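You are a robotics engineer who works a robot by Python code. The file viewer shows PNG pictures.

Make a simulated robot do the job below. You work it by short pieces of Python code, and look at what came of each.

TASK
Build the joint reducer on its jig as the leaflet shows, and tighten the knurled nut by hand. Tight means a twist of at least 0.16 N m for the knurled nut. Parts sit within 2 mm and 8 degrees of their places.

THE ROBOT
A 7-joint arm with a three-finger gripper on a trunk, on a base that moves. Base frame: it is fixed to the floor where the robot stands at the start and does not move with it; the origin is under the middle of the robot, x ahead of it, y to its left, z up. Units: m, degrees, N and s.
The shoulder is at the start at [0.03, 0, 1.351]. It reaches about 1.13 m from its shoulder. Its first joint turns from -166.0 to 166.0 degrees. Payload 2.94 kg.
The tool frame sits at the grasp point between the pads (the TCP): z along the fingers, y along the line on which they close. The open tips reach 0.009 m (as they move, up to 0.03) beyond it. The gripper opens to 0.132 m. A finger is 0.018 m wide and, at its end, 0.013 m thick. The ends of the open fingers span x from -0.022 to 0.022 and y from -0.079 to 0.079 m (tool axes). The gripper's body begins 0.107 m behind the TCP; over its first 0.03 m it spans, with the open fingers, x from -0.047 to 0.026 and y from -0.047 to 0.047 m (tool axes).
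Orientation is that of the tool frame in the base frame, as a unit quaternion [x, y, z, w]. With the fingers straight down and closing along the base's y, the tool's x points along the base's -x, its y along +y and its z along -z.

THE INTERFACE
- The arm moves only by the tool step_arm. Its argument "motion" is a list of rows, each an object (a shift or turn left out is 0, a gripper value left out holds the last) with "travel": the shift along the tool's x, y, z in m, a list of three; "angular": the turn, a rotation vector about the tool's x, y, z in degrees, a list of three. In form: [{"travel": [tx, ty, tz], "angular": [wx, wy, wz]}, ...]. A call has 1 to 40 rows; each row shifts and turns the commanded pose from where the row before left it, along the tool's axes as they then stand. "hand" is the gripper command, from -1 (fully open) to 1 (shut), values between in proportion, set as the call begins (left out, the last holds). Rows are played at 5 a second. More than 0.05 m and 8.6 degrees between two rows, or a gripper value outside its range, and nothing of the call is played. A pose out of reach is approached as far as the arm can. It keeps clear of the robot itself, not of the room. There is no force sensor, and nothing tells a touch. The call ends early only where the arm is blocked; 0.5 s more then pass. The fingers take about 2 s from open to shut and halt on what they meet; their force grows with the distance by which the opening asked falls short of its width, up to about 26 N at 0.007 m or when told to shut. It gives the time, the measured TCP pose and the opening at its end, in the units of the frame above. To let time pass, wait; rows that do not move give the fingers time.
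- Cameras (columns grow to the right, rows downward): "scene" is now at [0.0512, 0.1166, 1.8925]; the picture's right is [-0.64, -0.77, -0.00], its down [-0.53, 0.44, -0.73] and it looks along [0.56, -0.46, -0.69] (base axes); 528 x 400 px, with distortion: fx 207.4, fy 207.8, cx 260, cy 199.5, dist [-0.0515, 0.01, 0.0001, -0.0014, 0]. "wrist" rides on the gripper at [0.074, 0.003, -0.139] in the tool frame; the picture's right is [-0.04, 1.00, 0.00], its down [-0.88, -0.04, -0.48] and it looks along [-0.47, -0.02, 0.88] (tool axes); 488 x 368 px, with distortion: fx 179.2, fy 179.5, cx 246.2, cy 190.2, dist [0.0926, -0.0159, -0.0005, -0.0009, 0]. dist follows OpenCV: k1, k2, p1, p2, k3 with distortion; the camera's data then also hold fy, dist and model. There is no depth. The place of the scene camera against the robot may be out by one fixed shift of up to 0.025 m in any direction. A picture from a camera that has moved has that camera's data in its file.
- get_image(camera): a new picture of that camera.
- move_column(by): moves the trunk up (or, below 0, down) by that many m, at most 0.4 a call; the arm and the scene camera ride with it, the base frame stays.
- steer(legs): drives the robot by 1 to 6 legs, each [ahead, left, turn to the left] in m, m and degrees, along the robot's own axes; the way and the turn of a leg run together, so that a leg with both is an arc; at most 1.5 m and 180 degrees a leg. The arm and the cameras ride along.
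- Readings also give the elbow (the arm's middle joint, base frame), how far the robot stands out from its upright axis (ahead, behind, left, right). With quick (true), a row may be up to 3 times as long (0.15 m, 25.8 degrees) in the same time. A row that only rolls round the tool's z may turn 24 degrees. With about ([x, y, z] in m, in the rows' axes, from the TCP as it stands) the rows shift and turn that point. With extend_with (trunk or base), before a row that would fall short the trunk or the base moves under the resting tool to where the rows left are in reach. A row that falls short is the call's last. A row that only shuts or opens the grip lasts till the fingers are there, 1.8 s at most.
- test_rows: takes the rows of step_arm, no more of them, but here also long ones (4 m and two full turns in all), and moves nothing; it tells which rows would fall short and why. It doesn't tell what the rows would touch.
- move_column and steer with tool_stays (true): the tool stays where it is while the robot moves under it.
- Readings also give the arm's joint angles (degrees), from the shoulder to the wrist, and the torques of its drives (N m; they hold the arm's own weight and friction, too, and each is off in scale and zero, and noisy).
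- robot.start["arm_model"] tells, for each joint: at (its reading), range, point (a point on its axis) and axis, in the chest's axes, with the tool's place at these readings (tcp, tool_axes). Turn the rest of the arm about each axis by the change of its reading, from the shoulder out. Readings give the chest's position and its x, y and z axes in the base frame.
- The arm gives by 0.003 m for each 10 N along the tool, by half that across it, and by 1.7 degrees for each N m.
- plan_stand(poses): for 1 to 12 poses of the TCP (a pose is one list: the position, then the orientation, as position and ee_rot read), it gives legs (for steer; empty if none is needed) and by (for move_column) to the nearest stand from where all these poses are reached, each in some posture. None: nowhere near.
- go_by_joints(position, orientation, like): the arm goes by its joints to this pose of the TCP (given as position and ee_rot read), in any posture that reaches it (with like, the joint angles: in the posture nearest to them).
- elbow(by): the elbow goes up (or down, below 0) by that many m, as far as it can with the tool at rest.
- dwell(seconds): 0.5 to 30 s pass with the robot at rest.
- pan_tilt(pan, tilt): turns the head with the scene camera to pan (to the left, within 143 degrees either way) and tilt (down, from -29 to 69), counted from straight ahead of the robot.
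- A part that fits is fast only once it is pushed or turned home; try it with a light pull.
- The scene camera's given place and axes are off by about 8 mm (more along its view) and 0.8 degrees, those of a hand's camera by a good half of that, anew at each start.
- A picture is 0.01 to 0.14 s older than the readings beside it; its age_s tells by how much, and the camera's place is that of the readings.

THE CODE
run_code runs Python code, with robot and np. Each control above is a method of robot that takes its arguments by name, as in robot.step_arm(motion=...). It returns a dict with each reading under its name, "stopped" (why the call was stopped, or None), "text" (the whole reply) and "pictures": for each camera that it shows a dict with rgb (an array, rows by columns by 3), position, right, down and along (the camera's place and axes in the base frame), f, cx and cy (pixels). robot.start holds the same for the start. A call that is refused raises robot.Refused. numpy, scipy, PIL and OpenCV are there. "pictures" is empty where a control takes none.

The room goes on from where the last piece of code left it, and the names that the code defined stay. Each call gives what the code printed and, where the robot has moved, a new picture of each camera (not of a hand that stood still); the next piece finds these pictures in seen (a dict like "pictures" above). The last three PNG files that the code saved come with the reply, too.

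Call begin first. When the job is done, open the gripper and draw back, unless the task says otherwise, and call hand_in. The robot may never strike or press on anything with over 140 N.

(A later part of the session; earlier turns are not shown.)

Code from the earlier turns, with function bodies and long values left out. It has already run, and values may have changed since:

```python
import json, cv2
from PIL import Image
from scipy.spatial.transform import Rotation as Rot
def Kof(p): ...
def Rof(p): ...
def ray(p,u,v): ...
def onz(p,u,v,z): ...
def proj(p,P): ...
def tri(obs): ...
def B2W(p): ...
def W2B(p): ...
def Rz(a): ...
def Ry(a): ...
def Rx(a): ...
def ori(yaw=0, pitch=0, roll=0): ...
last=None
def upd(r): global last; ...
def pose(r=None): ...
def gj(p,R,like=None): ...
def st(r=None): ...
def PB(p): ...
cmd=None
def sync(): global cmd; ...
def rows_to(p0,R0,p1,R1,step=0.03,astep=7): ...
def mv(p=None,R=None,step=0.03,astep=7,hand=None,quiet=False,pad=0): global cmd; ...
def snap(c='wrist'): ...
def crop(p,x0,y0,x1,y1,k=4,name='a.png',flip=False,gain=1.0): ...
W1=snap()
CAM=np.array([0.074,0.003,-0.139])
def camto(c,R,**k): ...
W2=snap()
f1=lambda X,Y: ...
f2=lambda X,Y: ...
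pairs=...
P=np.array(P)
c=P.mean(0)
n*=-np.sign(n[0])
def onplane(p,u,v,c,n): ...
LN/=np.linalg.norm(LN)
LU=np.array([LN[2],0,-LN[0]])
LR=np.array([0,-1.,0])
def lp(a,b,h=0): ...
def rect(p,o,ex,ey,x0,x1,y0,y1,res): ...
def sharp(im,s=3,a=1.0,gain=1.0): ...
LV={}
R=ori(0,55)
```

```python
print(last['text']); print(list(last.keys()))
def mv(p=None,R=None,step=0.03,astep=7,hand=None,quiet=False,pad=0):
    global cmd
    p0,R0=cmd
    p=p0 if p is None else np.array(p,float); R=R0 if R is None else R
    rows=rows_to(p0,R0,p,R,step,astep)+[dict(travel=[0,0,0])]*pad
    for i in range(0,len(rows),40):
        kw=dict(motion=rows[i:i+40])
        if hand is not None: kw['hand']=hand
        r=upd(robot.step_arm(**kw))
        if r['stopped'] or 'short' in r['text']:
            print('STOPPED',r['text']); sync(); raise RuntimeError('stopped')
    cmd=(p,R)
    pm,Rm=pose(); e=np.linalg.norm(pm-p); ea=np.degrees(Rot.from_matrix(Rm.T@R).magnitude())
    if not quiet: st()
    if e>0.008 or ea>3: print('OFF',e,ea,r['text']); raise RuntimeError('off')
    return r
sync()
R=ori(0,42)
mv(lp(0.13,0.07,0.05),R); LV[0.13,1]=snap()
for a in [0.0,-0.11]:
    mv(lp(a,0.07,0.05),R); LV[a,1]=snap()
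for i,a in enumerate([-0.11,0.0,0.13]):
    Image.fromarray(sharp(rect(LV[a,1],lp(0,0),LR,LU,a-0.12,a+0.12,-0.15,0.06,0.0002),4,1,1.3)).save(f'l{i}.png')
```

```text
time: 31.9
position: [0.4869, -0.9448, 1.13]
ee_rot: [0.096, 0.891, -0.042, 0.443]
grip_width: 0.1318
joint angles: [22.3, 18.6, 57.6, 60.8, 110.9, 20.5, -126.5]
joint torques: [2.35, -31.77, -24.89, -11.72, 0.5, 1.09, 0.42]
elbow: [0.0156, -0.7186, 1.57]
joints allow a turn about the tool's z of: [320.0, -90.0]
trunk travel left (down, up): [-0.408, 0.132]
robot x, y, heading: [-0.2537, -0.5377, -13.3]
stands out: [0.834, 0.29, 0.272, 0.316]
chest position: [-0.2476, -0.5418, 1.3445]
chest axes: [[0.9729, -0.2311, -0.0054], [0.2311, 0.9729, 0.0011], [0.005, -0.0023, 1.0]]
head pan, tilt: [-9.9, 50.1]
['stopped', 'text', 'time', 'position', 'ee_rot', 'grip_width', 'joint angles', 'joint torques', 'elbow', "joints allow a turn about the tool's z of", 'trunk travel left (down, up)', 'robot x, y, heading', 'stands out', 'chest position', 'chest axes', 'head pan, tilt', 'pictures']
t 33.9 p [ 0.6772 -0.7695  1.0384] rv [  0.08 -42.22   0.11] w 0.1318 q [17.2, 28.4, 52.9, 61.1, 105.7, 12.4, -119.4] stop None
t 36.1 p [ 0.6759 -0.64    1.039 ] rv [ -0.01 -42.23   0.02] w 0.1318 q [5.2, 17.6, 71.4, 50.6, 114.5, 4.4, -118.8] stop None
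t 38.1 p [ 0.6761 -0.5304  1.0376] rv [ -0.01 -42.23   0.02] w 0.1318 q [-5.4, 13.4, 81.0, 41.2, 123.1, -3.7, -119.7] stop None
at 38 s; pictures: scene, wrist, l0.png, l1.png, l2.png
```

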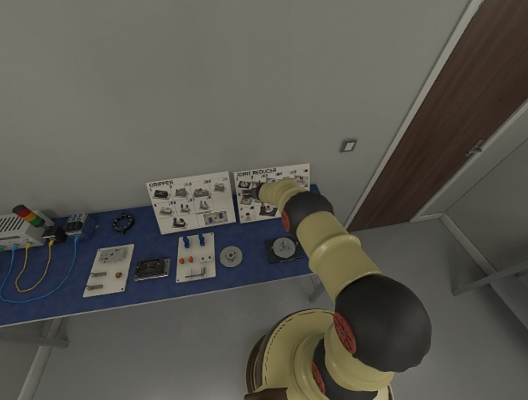

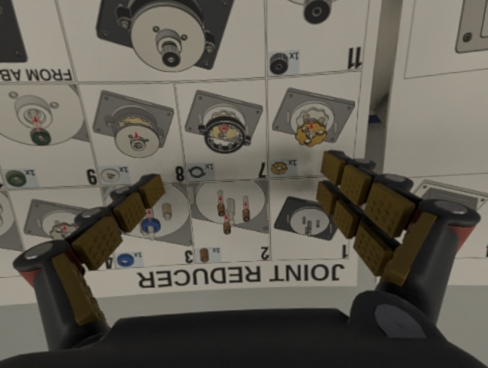

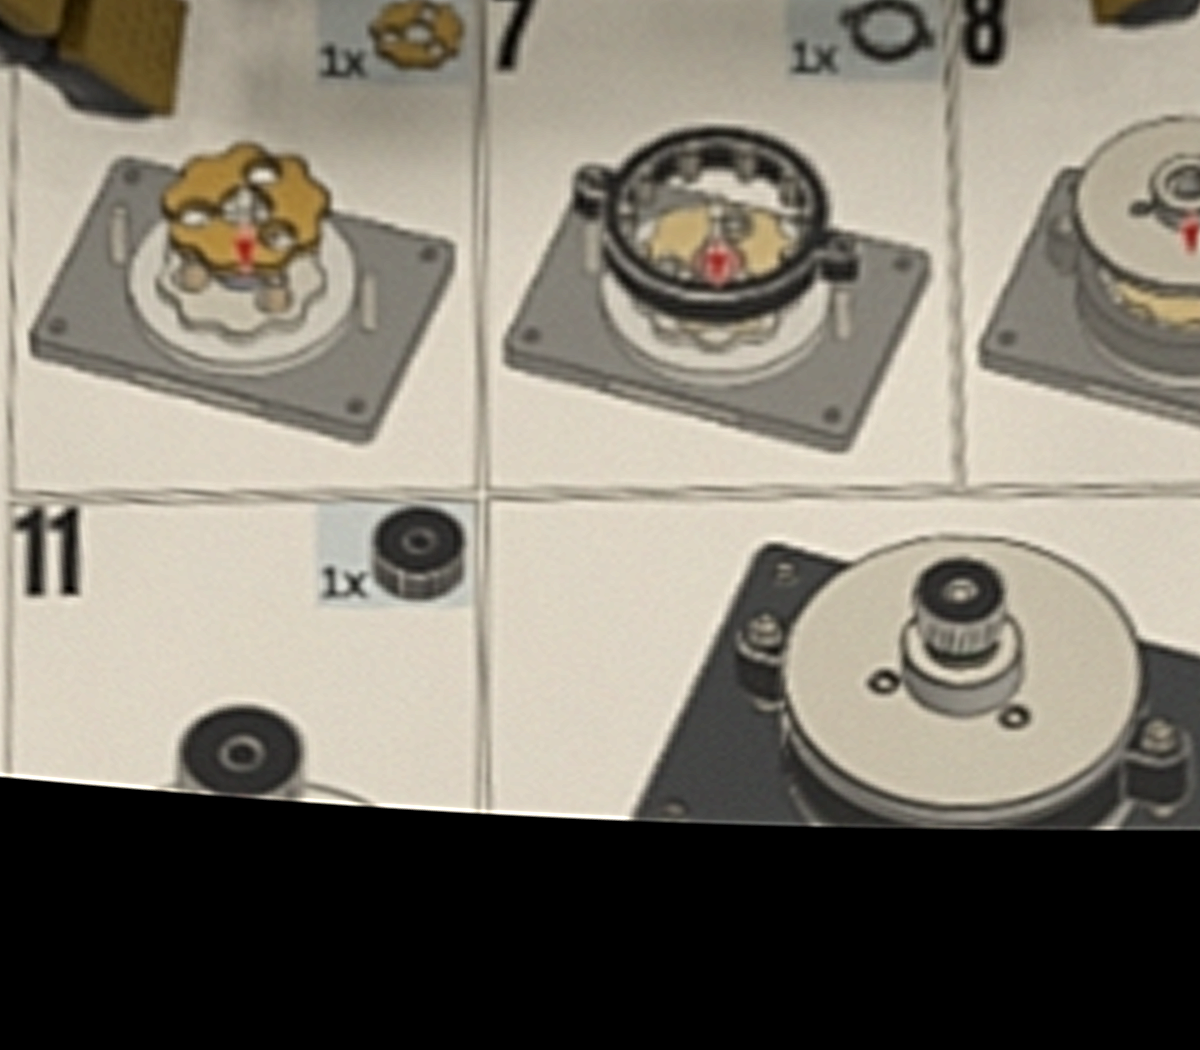

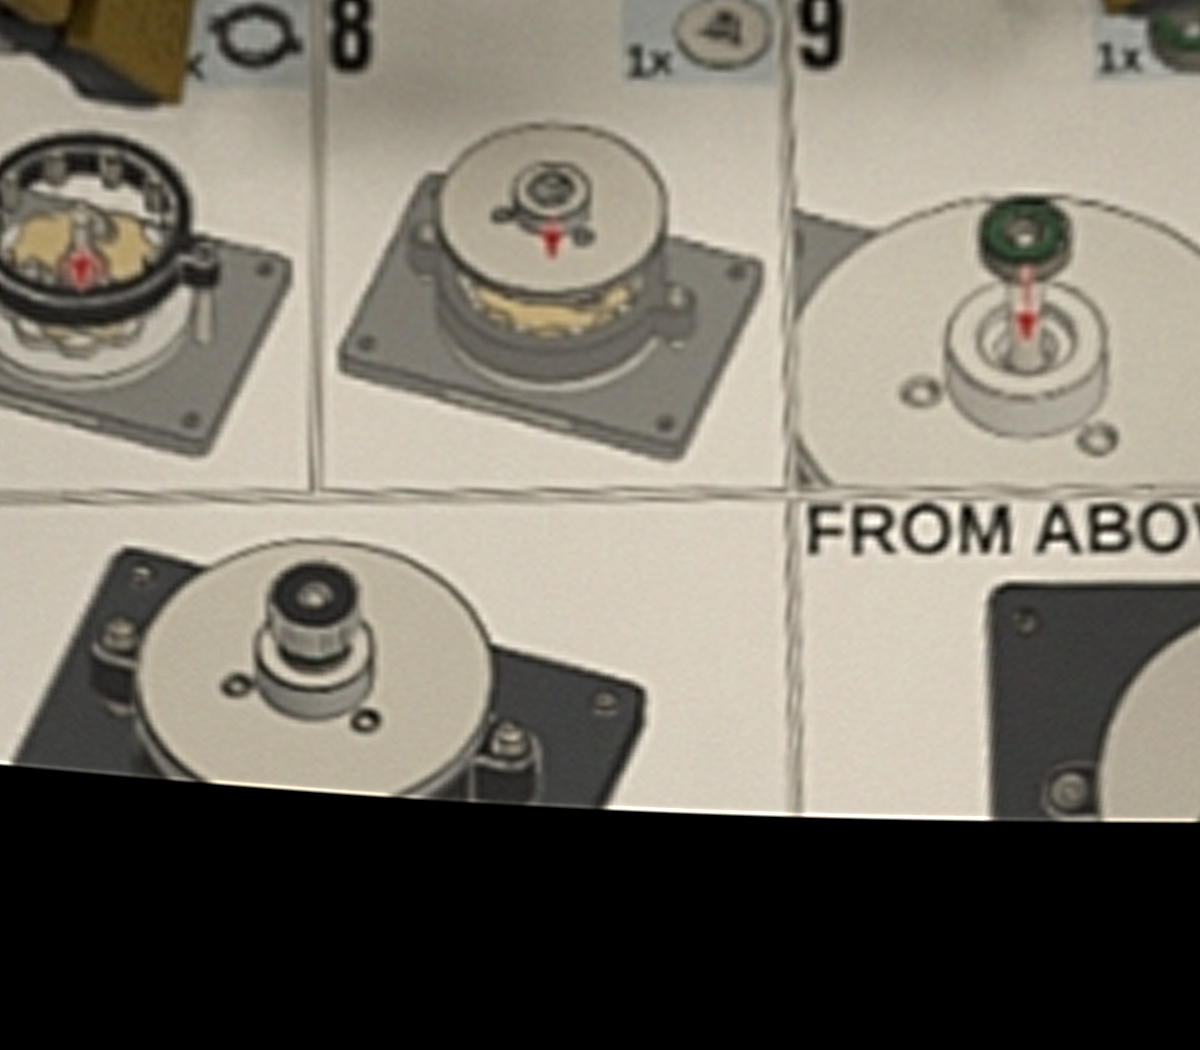

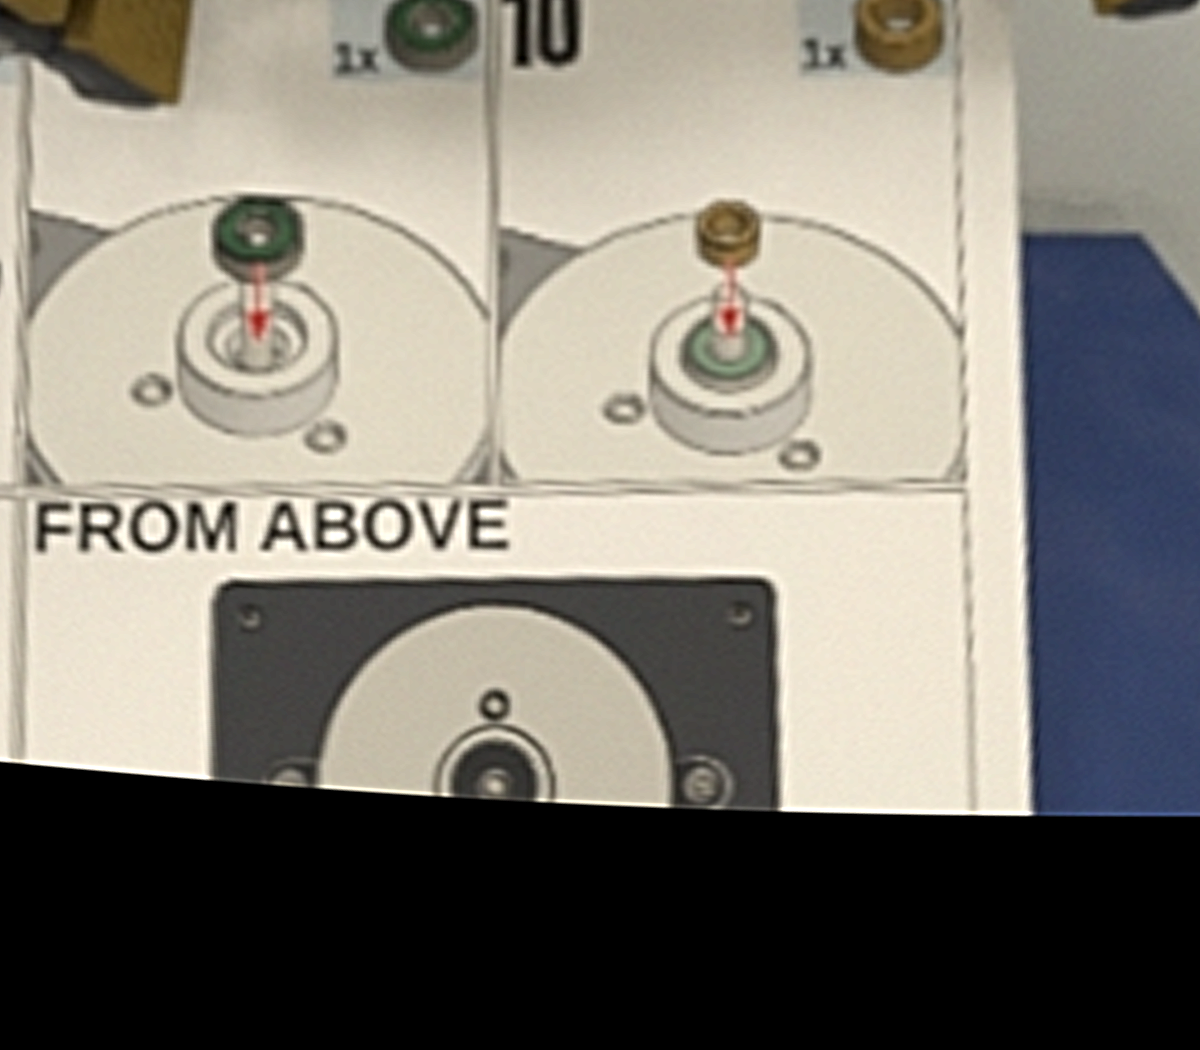

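```python
R=ori(0,30)
mv(lp(-0.11,0.0,0.05),R); LV[-0.11,2]=snap()
mv(lp(0.1,0.0,0.05),R); LV[0.1,2]=snap()
for i,a in enumerate([-0.11,0.1]):
    Image.fromarray(sharp(rect(LV[a,2],lp(0,0),LR,LU,a-0.13,a+0.13,-0.16,0.0,0.0002),4,1,1.3)).save(f'l{i}.png')
```

```text
t 39.3 p [ 0.6432 -0.5297  0.9791] rv [  0.38 -30.    -0.24] w 0.1318 q [-5.4, 32.6, 45.2, 70.1, 128.4, -3.0, -124.6] stop None
t 41.9 p [ 0.6435 -0.7405  0.9783] rv [  0.19 -29.86   0.03] w 0.1318 q [14.2, 51.9, 8.3, 91.9, 101.8, 7.6, -114.9] stop None
at 42 s; pictures: scene, wrist, l0.png, l1.png
```

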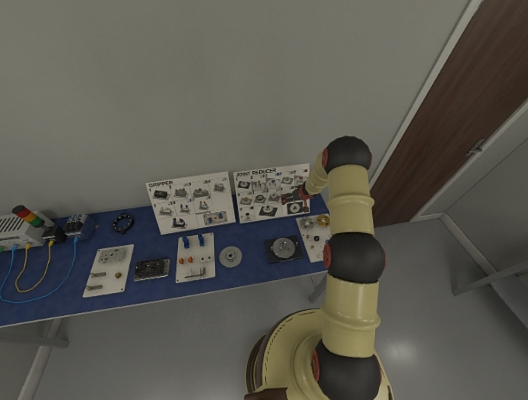

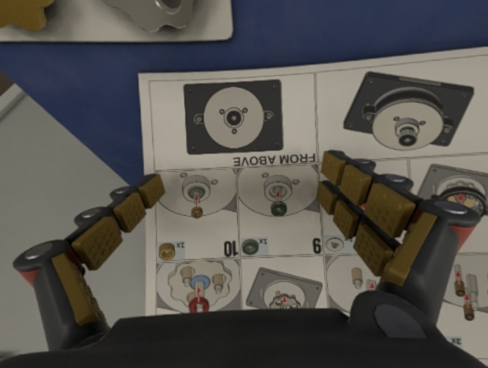

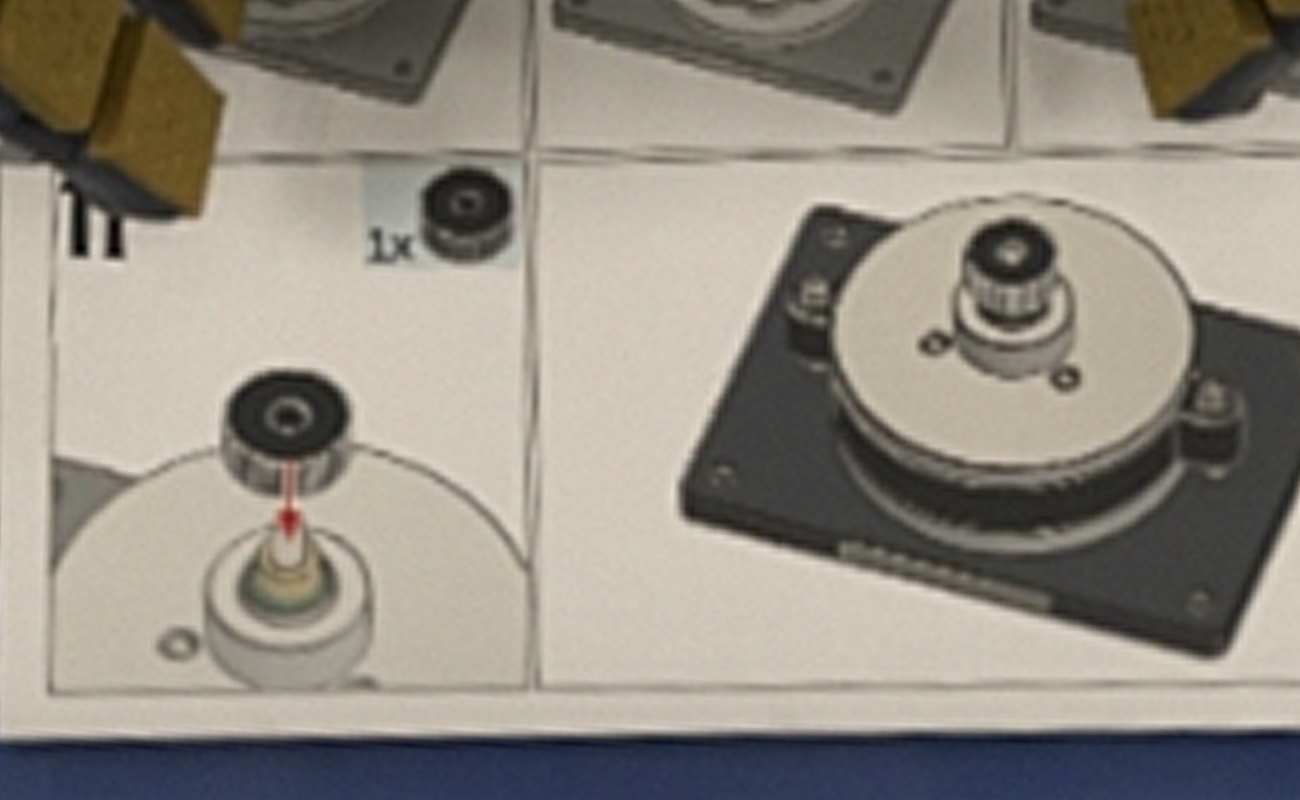

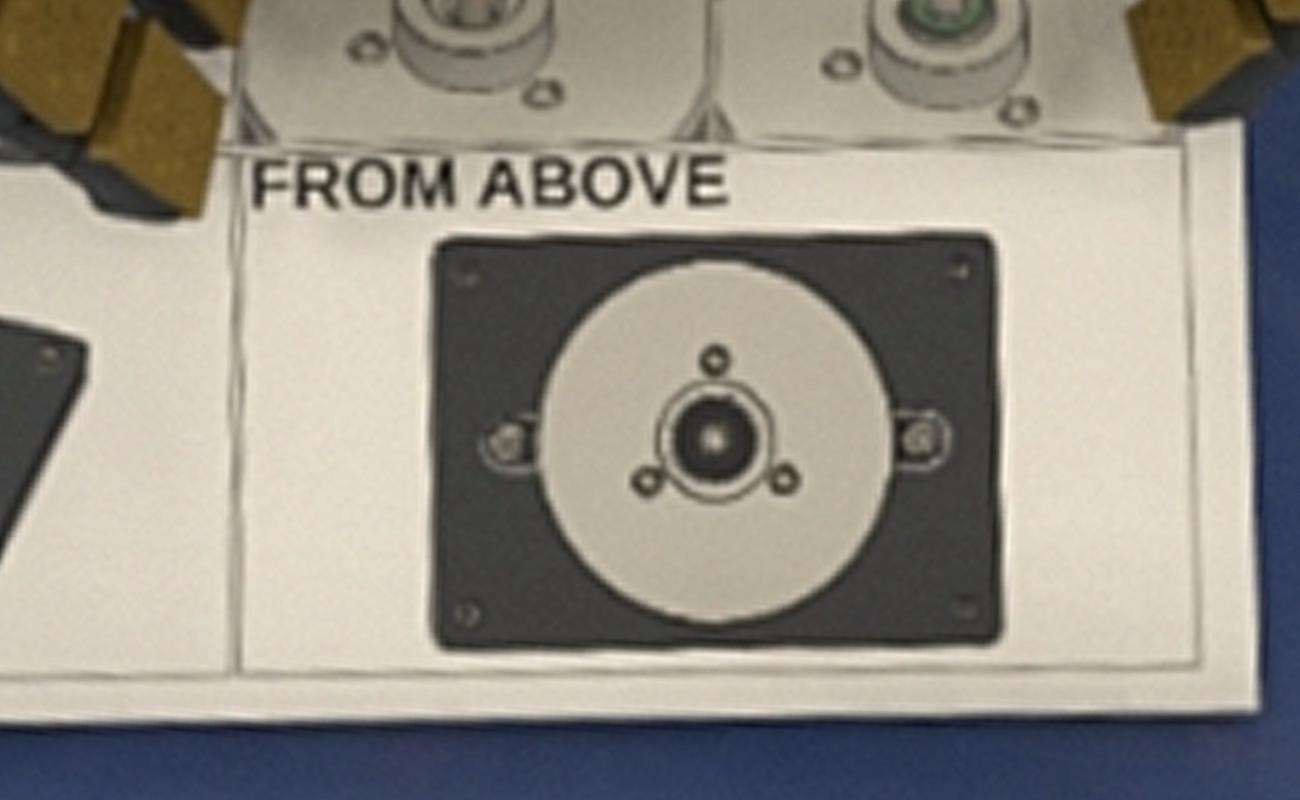

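```python
mv([0.5,-0.74,1.1],ori(0,30))
gj([0.42,-0.72,1.08],ori(0,0),like=[10,20,20,100,0,40,-10]); st(); sync()
mv([0.43,-0.64,1.0],ori(0)); A1=snap()
mv([0.43,-0.84,1.0],ori(0)); A2=snap()
crop(A1,130,20,370,220,5,'a.png',flip=True,gain=1.3)
crop(A2,100,0,380,250,4,'b.png',flip=True,gain=1.3)
```

```text
t 44.5 p [ 0.4983 -0.738   1.1019] rv [  0.31 -30.08   0.03] w 0.1318 q [18.3, 23.0, 21.0, 111.3, 113.6, 10.3, -130.6] stop None
t 48.4 p [ 0.4184 -0.7207  1.0799] rv [-0.06 -0.01 -0.11] w 0.1318 q [14.4, 33.0, -0.3, 115.6, 0.0, 31.4, -14.8] stop None
t 49.8 p [ 0.4306 -0.6392  0.9992] rv [-0.06  0.09 -0.24] w 0.1318 q [5.7, 40.4, 3.8, 113.3, -0.3, 22.2, -5.8] stop None
t 51.8 p [ 0.4308 -0.8385  0.9973] rv [-0.06  0.11 -0.01] w 0.1318 q [25.4, 45.2, 3.5, 103.7, 0.1, 27.3, -26.0] stop None
at 52 s; pictures: scene, wrist, a.png, b.png
```

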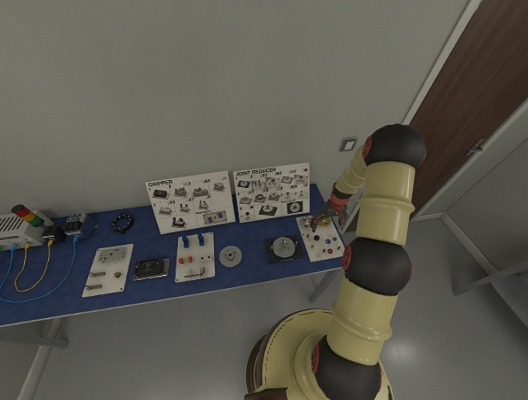

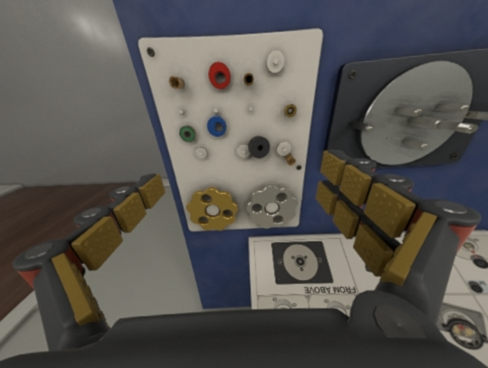

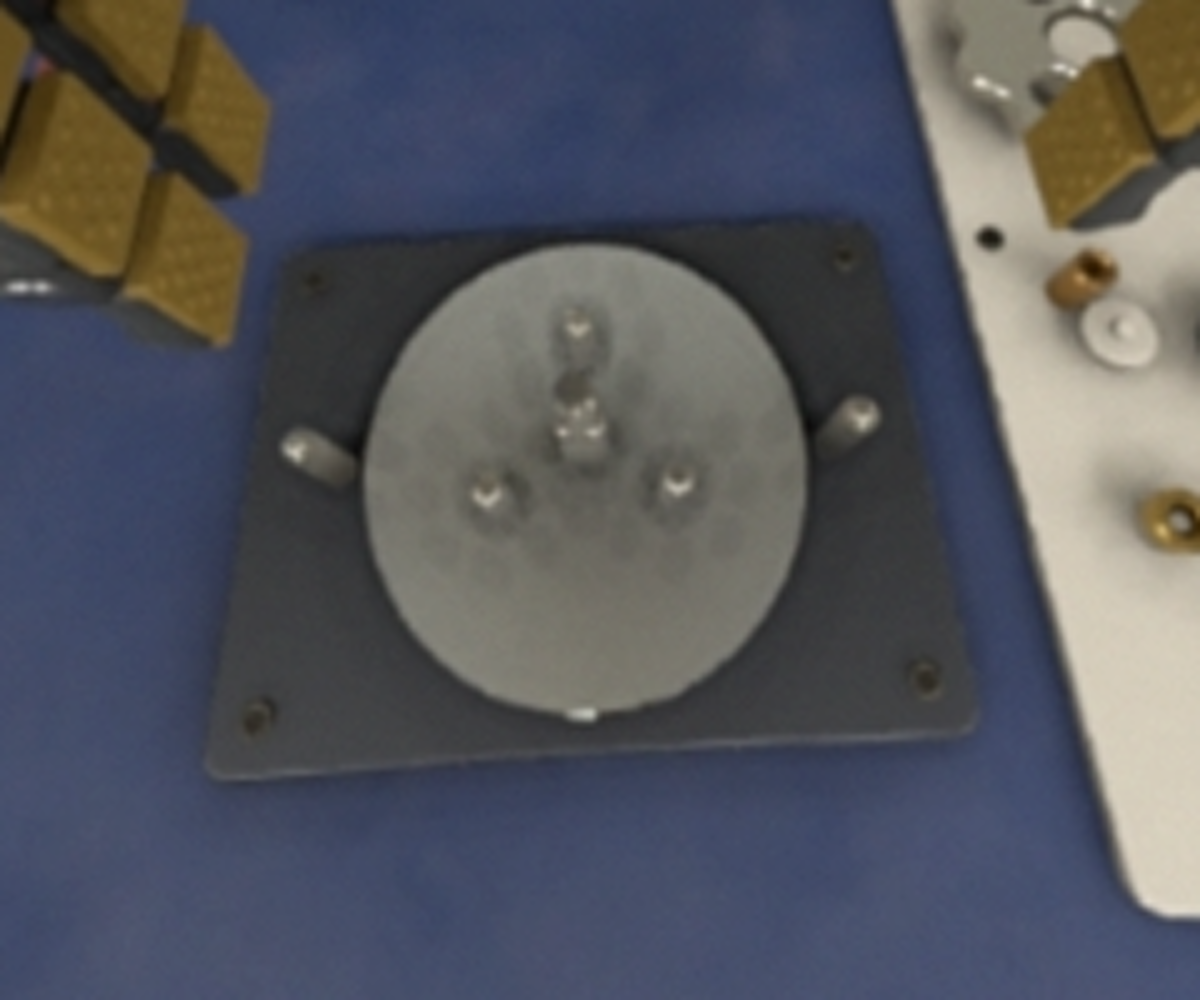

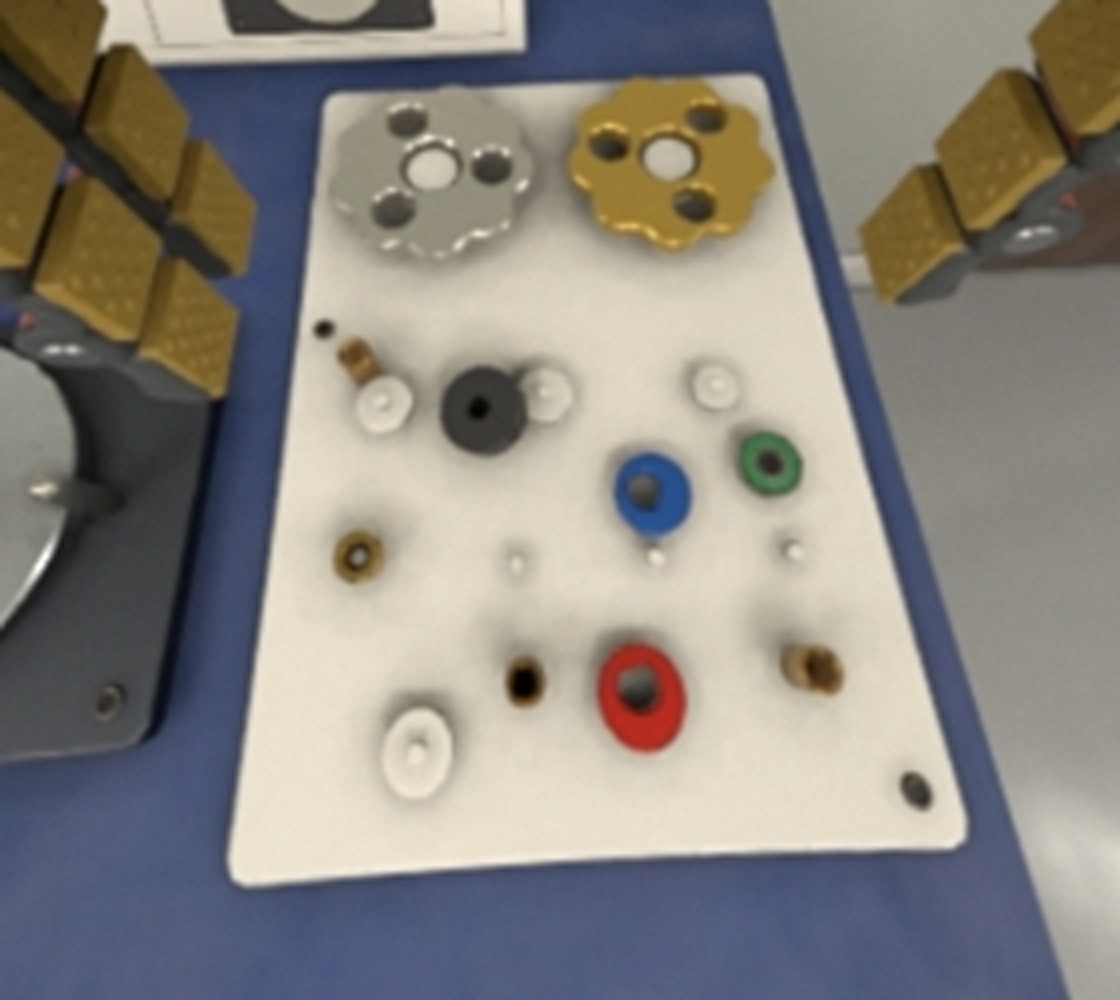

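```python
f1=lambda X,Y:(370-X/5-0.5,220-Y/5-0.5)
f2=lambda X,Y:(380-X/4-0.5,250-Y/4-0.5)
for n,a,b in [('hole',(991,238),(323,328)),('screw',(926,678),(110,701)),('dowel',(862,415),(43,489)),('spacer',(1178,520),(358,556)),('sleeve',(1097,268),(352,352)),('ped',(1120,326),(383,400)),('disc',(1081,40),(431,168))]:
    print(n,tri([(A1,*f1(*a)),(A2,*f2(*b))]))
print('shaft',tri([(A1,*f1(575,392)),(A2,473,129)]))
V=[A1,A2]
for (d,l,z,yaw,pit) in [(0.40,-0.74,1.0,0,0),(0.40,-0.74,0.98,50,0),(0.42,-0.72,0.98,90,0),(0.42,-0.80,0.98,135,0),(0.40,-0.66,0.98,135,0),(0.42,-0.62,0.98,70,0)]:
    mv([d,l,z],ori(yaw,pit),astep=8); V.append(snap())
Image.fromarray(np.vstack([np.hstack([v['rgb'] for v in V[2:5]]),np.hstack([v['rgb'] for v in V[5:8]])])).save('a.png')
```

```text
hole (array([ 0.4627, -0.7593,  0.8731]), [0.0001, 0.0001])
screw (array([ 0.3485, -0.7118,  0.8773]), [0.0006, 0.0006])
dowel (array([ 0.4021, -0.6981,  0.914 ]), [0.0, 0.0])
spacer (array([ 0.3811, -0.7812,  0.8832]), [0.0004, 0.0004])
sleeve (array([ 0.4446, -0.7763,  0.8941]), [0.0003, 0.0003])
ped (array([ 0.4315, -0.7852,  0.8801]), [0.0001, 0.0001])
disc (array([ 0.5278, -0.8006,  0.8842]), [0.0002, 0.0002])
shaft (array([ 0.4025, -0.63  ,  0.9502]), [0.0008, 0.0008])
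t 53.1 p [ 0.4007 -0.7389  1.001 ] rv [-0.17  0.07 -0.35] w 0.1318 q [17.0, 39.5, 7.5, 112.6, -0.5, 20.0, -17.0] stop None
t 54.9 p [ 0.401  -0.7389  0.9792] rv [50.    0.14  0.29] w 0.1318 q [17.1, 41.2, 9.4, 110.6, 0.4, 18.9, -68.1] stop None
t 56.5 p [ 0.422  -0.7183  0.9802] rv [90.21  0.07 -0.09] w 0.1318 q [14.3, 41.6, 9.8, 108.2, 0.1, 19.9, -105.1] stop None
t 58.3 p [ 0.4215 -0.7999  0.9786] rv [134.9   -0.31  -0.09] w 0.1318 q [22.4, 43.4, 9.6, 103.8, 0.5, 23.1, -158.3] stop None
t 59.9 p [ 0.4003 -0.6599  0.978 ] rv [134.8   -0.1    0.06] w 0.1318 q [8.4, 38.7, 13.7, 110.9, 0.1, 16.4, -143.8] stop None
t 62.8 p [ 0.4221 -0.6206  0.9819] rv [70.29  0.1   0.06] w 0.1318 q [3.7, 39.0, 14.2, 108.2, -0.1, 18.5, -74.5] stop None
at 63 s; pictures: scene, wrist, a.png
```

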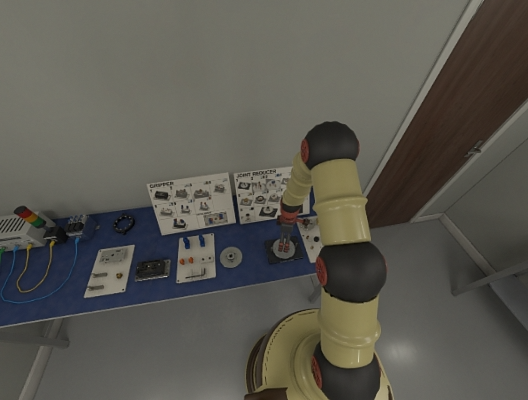

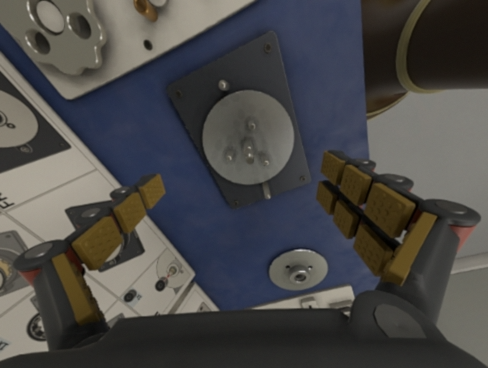

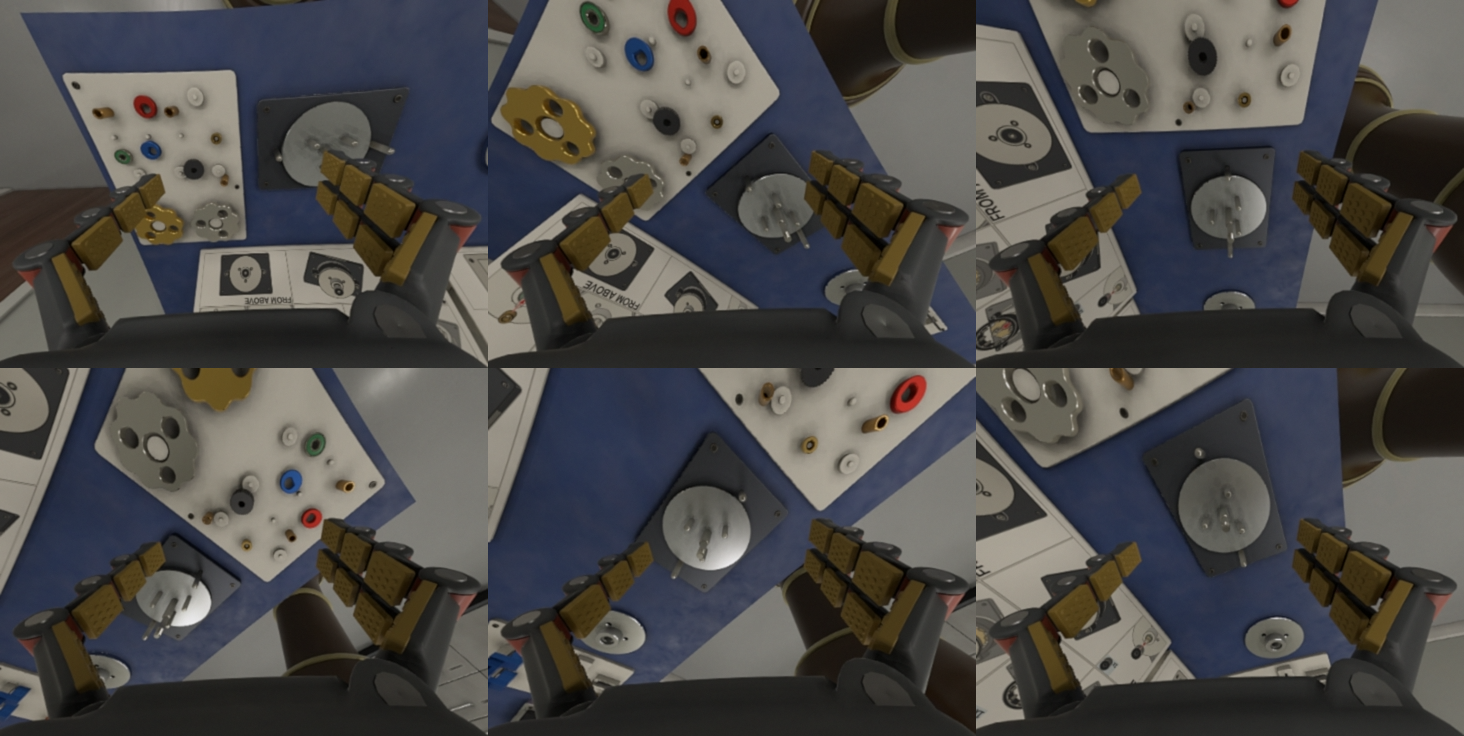

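```python
mv([0.42,-0.66,1.0],ori(20,0),astep=8); V.append(snap())
for (d,l,z,yaw,pit) in [(0.42,-0.70,1.0,-40,0),(0.41,-0.66,1.0,-90,0),(0.42,-0.80,0.96,-90,0),(0.40,-0.82,0.96,-135,0),(0.40,-0.72,1.0,-135,0),(0.42,-0.76,1.0,-90,-25),(0.42,-0.74,1.0,0,-20),(0.44,-0.72,1.0,0,15),(0.44,-0.85,0.95,0,0),(0.40,-0.72,1.0,90,25),(0.42,-0.84,0.96,90,0)]:
    if (d,l,z)==(0.40,-0.72,1.0) and yaw==90: mv([0.44,-0.85,1.0])
    mv([d,l,z],ori(yaw,pit),astep=8); V.append(snap())
Image.fromarray(np.vstack([np.hstack([v['rgb'] for v in V[8+3*i:11+3*i]]) for i in range(4)])).save('a.png')
```

```text
t 64.7 p [ 0.4209 -0.6585  1.0001] rv [19.8  -0.11 -0.01] w 0.1318 q [8.1, 36.6, 14.4, 108.1, 0.4, 20.5, -28.8] stop None
t 67.3 p [ 0.4227 -0.6997  1.    ] rv [-39.77   0.36  -0.05] w 0.1318 q [12.4, 36.9, 15.1, 106.1, 0.8, 21.7, 26.1] stop None
t 69.3 p [ 0.4121 -0.6595  0.9997] rv [-89.95  -0.18  -0.14] w 0.1318 q [8.1, 35.6, 16.9, 107.9, -0.1, 19.4, 81.4] stop None
t 70.9 p [ 0.4219 -0.7996  0.9594] rv [-89.7    0.14  -0.18] w 0.1318 q [22.3, 42.6, 16.4, 98.7, 0.2, 22.1, 66.8] stop None
t 72.9 p [ 0.4013 -0.8206  0.9586] rv [-135.04   -0.12   -0.39] w 0.1318 q [25.1, 41.3, 17.7, 99.7, 0.3, 21.3, 109.1] stop None
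t 74.2 p [ 0.4024 -0.7192  0.9999] rv [-134.79   -0.11   -0.03] w 0.1318 q [15.0, 33.7, 19.0, 106.3, 0.3, 20.8, 119.2] stop None
t 76.7 p [ 0.4221 -0.7604  0.9983] rv [-89.98  25.14  -0.19] w 0.1318 q [28.8, 40.8, 21.0, 90.5, 31.4, 45.1, 34.7] stop None
t 79.6 p [ 0.4223 -0.7399  0.9992] rv [ 0.07 19.91 -0.14] w 0.1318 q [14.0, 42.8, 19.9, 85.0, -6.3, 51.4, -9.9] stop None
t 81.1 p [ 0.4414 -0.7188  1.0008] rv [  0.06 -14.93  -0.07] w 0.1318 q [15.8, 21.1, 42.6, 95.5, 34.4, 7.6, -49.9] stop None
t 82.7 p [ 0.4411 -0.8497  0.9489] rv [ 0.06 -0.11  0.01] w 0.1318 q [25.9, 42.8, 24.3, 86.4, 0.6, 26.1, -27.1] stop None
t 84.4 p [ 0.442  -0.8473  1.    ] rv [ 0.17  0.11 -0.01] w 0.1318 q [25.8, 37.0, 23.4, 88.9, 0.2, 30.6, -26.6] stop None
t 87.3 p [ 0.4012 -0.72    1.0012] rv [ 90.2  -25.01  -0.2 ] w 0.1318 q [26.2, 30.0, 36.1, 87.7, 33.7, 43.1, -145.3] stop None
t 88.7 p [ 0.4219 -0.8379  0.9596] rv [90.3  -0.59 -0.18] w 0.1318 q [26.0, 34.3, 34.1, 84.6, 1.3, 26.8, -118.0] stop None
at 89 s; pictures: scene, wrist, a.png
```

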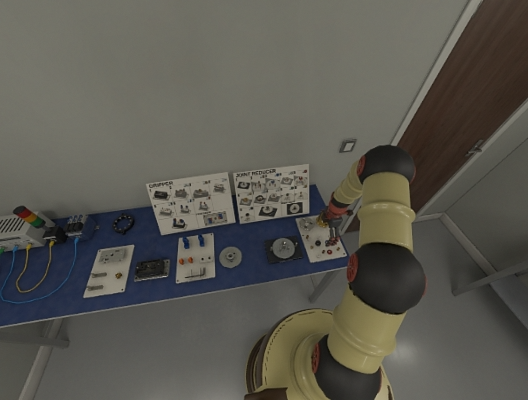

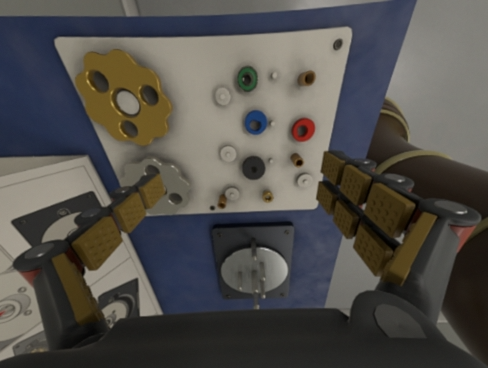

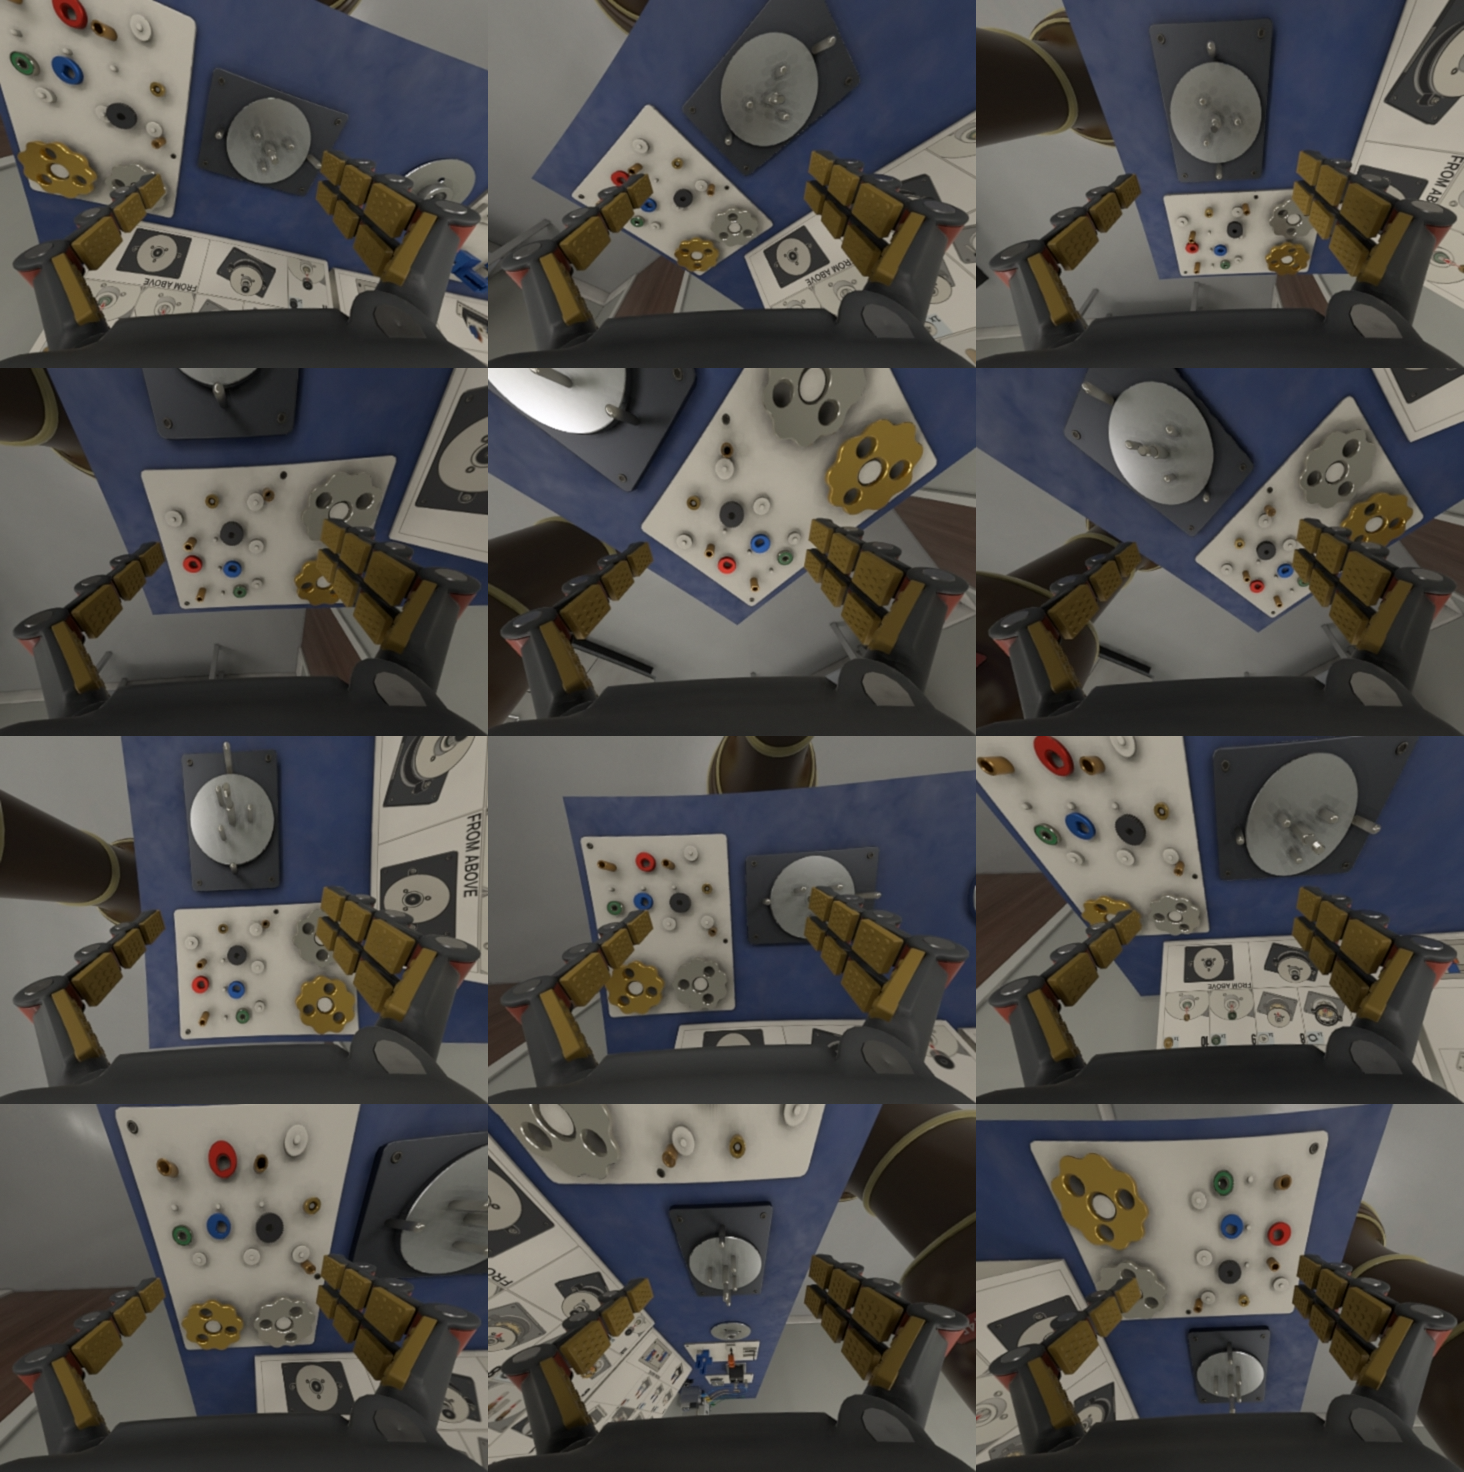

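```python
import pickle
def ortho(p,c,half=0.01,res=0.00025,hy=None):
    # image: up = +depth, right = -left
    hy=hy or half
    return rect(p,c,[0,-1,0],[1,0,0],-half+res/2,half,-hy,hy-res/2,res)
def o2b(c,X,Y,half=0.01,res=0.00025,hy=None):
    hy=hy or half
    return np.array([c[0]+hy-res/2-Y*res,c[1]-(-half+res/2+X*res),c[2]])
F={'h1':[0.4627,-0.7593,0.8731],'h2':onz(A2,*f2(915,790),0.873),'s1':[0.3485,-0.7118,0.877],'s2':onz(A1,*f1(256,718),0.877),'s3':onz(A1,*f1(313,281),0.877),'s4':onz(A1,*f1(845,257),0.877),
'g':[0.5278,-0.8006,0.8842],'y':onz(A2,*f2(668,159),0.884)}
for k,v in F.items(): print(k,v)
# gripper mask from the variance over views
G=np.stack([v['rgb'].astype(np.float32)/v['rgb'].mean() for v in V])
mask=np.zeros((368,488),np.uint8)
cv2.fillPoly(mask,[np.array([(0,368),(0,240),(60,235),(78,205),(108,185),(160,170),(169,195),(120,248),(85,272),(108,312),(345,305),(355,285),(385,283),(355,255),(313,200),(320,147),(380,157),(420,178),(430,195),(488,200),(488,368)])],1)
MASK=mask
def vis(p,P,m=6):
    P=np.array(P);c=(P-p['position'])@Rof(p)
    if c[2]<0.03 or (c[0]**2+c[1]**2)>3*c[2]**2: return False
    u,v=proj(p,P)[0]
    if not(m<u<488-m and m<v<368-m): return False
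    u=int(u);v=int(v);return not MASK[max(0,v-m):v+m,max(0,u-m):u+m].any()
def sheet(F,V,half=0.012,res=0.00035):
    rows=[]
    for k,c in F.items():
        row=[]
        for p in V:
            im=ortho(p,c,half,res)
            if not vis(p,c): im=im*0
            im=np.clip(im*(150/max(im.mean(),1)),0,255).astype(np.uint8); im[0]=255;im[:,0]=255
            n=im.shape[0]//2; im[n,n-2:n+3]=(255,0,0); im[n-2:n+3,n]=(255,0,0)
            row.append(im)
        rows.append(np.hstack(row))
    return np.vstack(rows)
Image.fromarray(sheet(F,V)).save('a.png')
```

```text
h1 [0.4627, -0.7593, 0.8731]
h2 [ 0.318  -0.9411  0.873 ]
s1 [0.3485, -0.7118, 0.877]
s2 [ 0.3475 -0.5502  0.877 ]
s3 [ 0.456  -0.5493  0.877 ]
s4 [ 0.4564 -0.7119  0.877 ]
g [0.5278, -0.8006, 0.8842]
y [ 0.5277 -0.9002  0.884 ]
at 89 s; pictures: a.png
```

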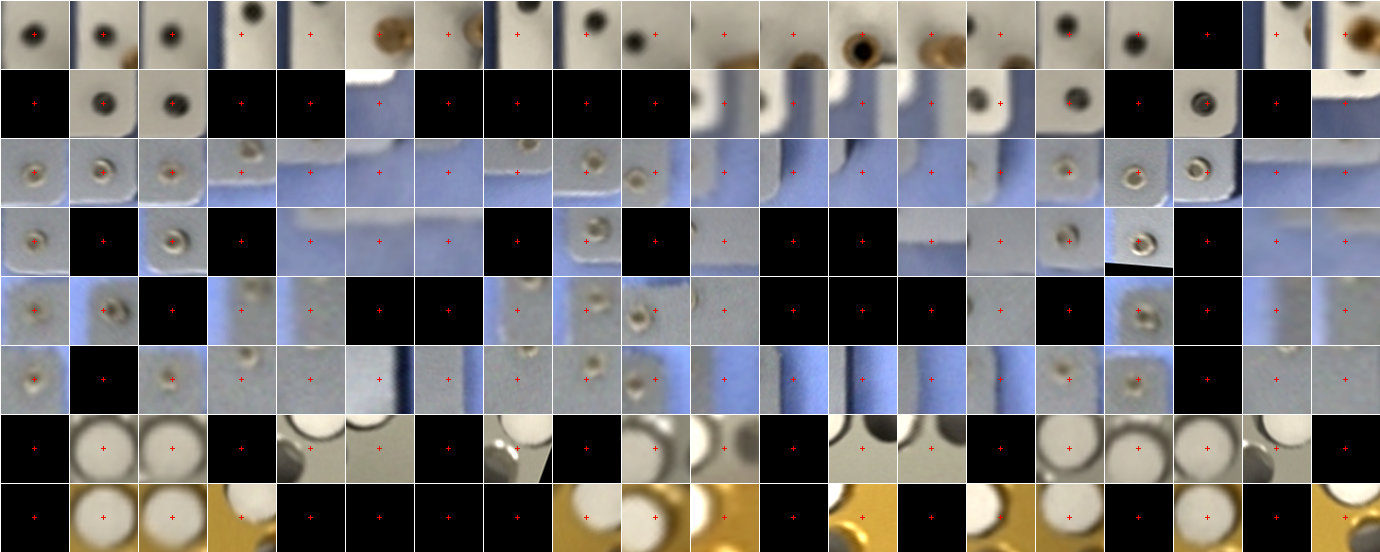

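```python
for v in V:
    v['raw']={k:np.array(v[k]) for k in ['position','right','down','along']}
# nominal mount from data
Rm=[v['tool'][1].T@Rof(v) for v in V]; tm=np.array([v['tool'][1].T@(v['position']-v['tool'][0]) for v in V])
Rm0=Rot.from_matrix(Rm).mean().as_matrix(); tm0=tm.mean(0); print(tm0,tm.std(0),Rm0, np.degrees([Rot.from_matrix(Rm0.T@x).magnitude() for x in Rm]).round(2))
def toolof(v):  # precise tool pose from the raw camera data
    Rc=Rof(v['raw']); Rt=Rc@Rm0.T; return v['raw']['position']-Rt@tm0,Rt
HE=np.array([-0.00775,0.0068,0,0,0,0.])
def setcam(v,he=None,dp=None):
    he=HE if he is None else he
    pt,Rt=toolof(v)
    if dp is not None:
        pt=pt+dp[:3]; Rt=Rot.from_rotvec(dp[3:]).as_matrix()@Rt
    Rc=Rt@Rot.from_rotvec(he[3:6]).as_matrix()@Rm0
    v['position']=pt+Rt@(tm0+he[:3]); v['right'],v['down'],v['along']=Rc.T
    v['T']=(pt,Rt)
    return v
for v in V: setcam(v)
F={k:np.array(c)+[0.00775,0.0068,0] for k,c in F.items()}
Image.fromarray(sheet(F,V)).save('a.png')
```

```text
[ 0.0739  0.0029 -0.139 ] [0.0008 0.001  0.001 ] [[-0.0436 -0.879  -0.4749]
 [ 0.999  -0.0387 -0.0202]
 [-0.0006 -0.4753  0.8798]] [0.06 0.12 0.13 0.1  0.13 0.06 0.09 0.1  0.11 0.15 0.06 0.14 0.17 0.15 0.18 0.09 0.09 0.17 0.14 0.13]
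at 89 s; pictures: a.png
```

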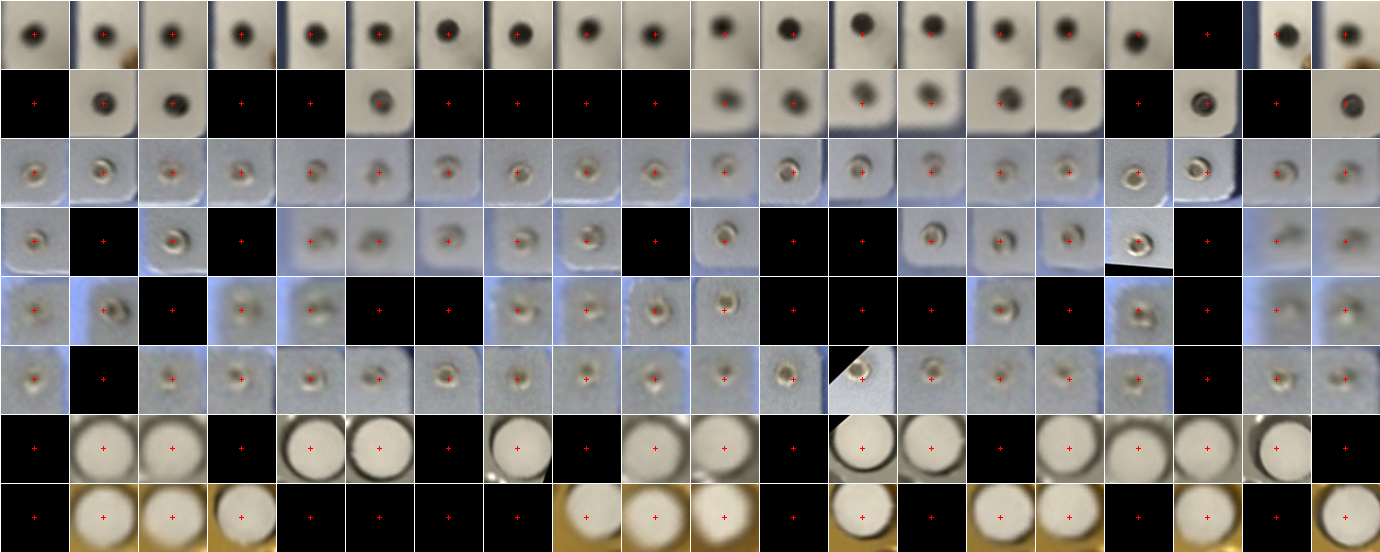

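```python
r=robot.get_image(camera='wrist'); print(r['text']); print({k:v for k,v in r['pictures']['wrist'].items() if k!='rgb'})
print(last['text'][:120])
for i in range(3):
    r=upd(robot.dwell(seconds=0.5)); v=snap(); v['raw']={k:np.array(v[k]) for k in ['position','right','down','along']}
    print(pose()[0],toolof(v)[0],r['ee_rot'],cmd[0])
r=mv(cmd[0]+[0,0,0.01]); print(r['pictures'].keys())
for i in range(3):
    r=upd(robot.dwell(seconds=0.5)); v=snap(); v['raw']={k:np.array(v[k]) for k in ['position','right','down','along']}
    print(pose()[0],toolof(v)[0],r['ee_rot'],cmd[0])
```

```text
taken
{'position': array([ 0.2057, -0.9842,  1.0988]), 'right': array([-0.9661,  0.2583, -0.0034]), 'down': array([0.2246, 0.8464, 0.483 ]), 'along': array([ 0.1276,  0.4658, -0.8756]), 'f': 179.2, 'cx': 246.2, 'cy': 190.2, 'fy': 179.5, 'dist': array([ 0.0926, -0.0159, -0.0005, -0.0009,  0.    ]), 'model': 'radial', 'age_s': 0.035}
time: 88.7
position: [0.2258, -0.9106, 0.9596]
ee_rot: [-0.626, 0.78, 0.002, 0.005]
grip_width: 0.1318
joint angles: [26
[ 0.4219 -0.8377  0.9596] [ 0.4214 -0.8372  0.9593] [-0.625, 0.781, 0.001, 0.003] [ 0.42 -0.84  0.96]
[ 0.4216 -0.8375  0.9597] [ 0.4212 -0.8371  0.9595] [-0.625, 0.781, 0.001, 0.003] [ 0.42 -0.84  0.96]
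[ 0.4216 -0.8376  0.9597] [ 0.4212 -0.8372  0.9594] [-0.625, 0.781, 0.001, 0.003] [ 0.42 -0.84  0.96]
t 90.9 p [ 0.4205 -0.8389  0.9704] rv [90.14 -0.34 -0.13] w 0.1318 q [26.0, 33.2, 33.9, 85.2, 0.8, 27.4, -117.5] stop None
dict_keys([])
[ 0.4222 -0.8389  0.9704] [ 0.4214 -0.8396  0.97  ] [-0.625, 0.781, 0.001, 0.003] [ 0.42 -0.84  0.97]
[ 0.4223 -0.839   0.9703] [ 0.4215 -0.8396  0.9699] [-0.625, 0.781, 0.001, 0.003] [ 0.42 -0.84  0.97]
[ 0.4223 -0.839   0.9703] [ 0.4215 -0.8396  0.9699] [-0.625, 0.781, 0.001, 0.003] [ 0.42 -0.84  0.97]
at 92 s; pictures: scene, wrist
```

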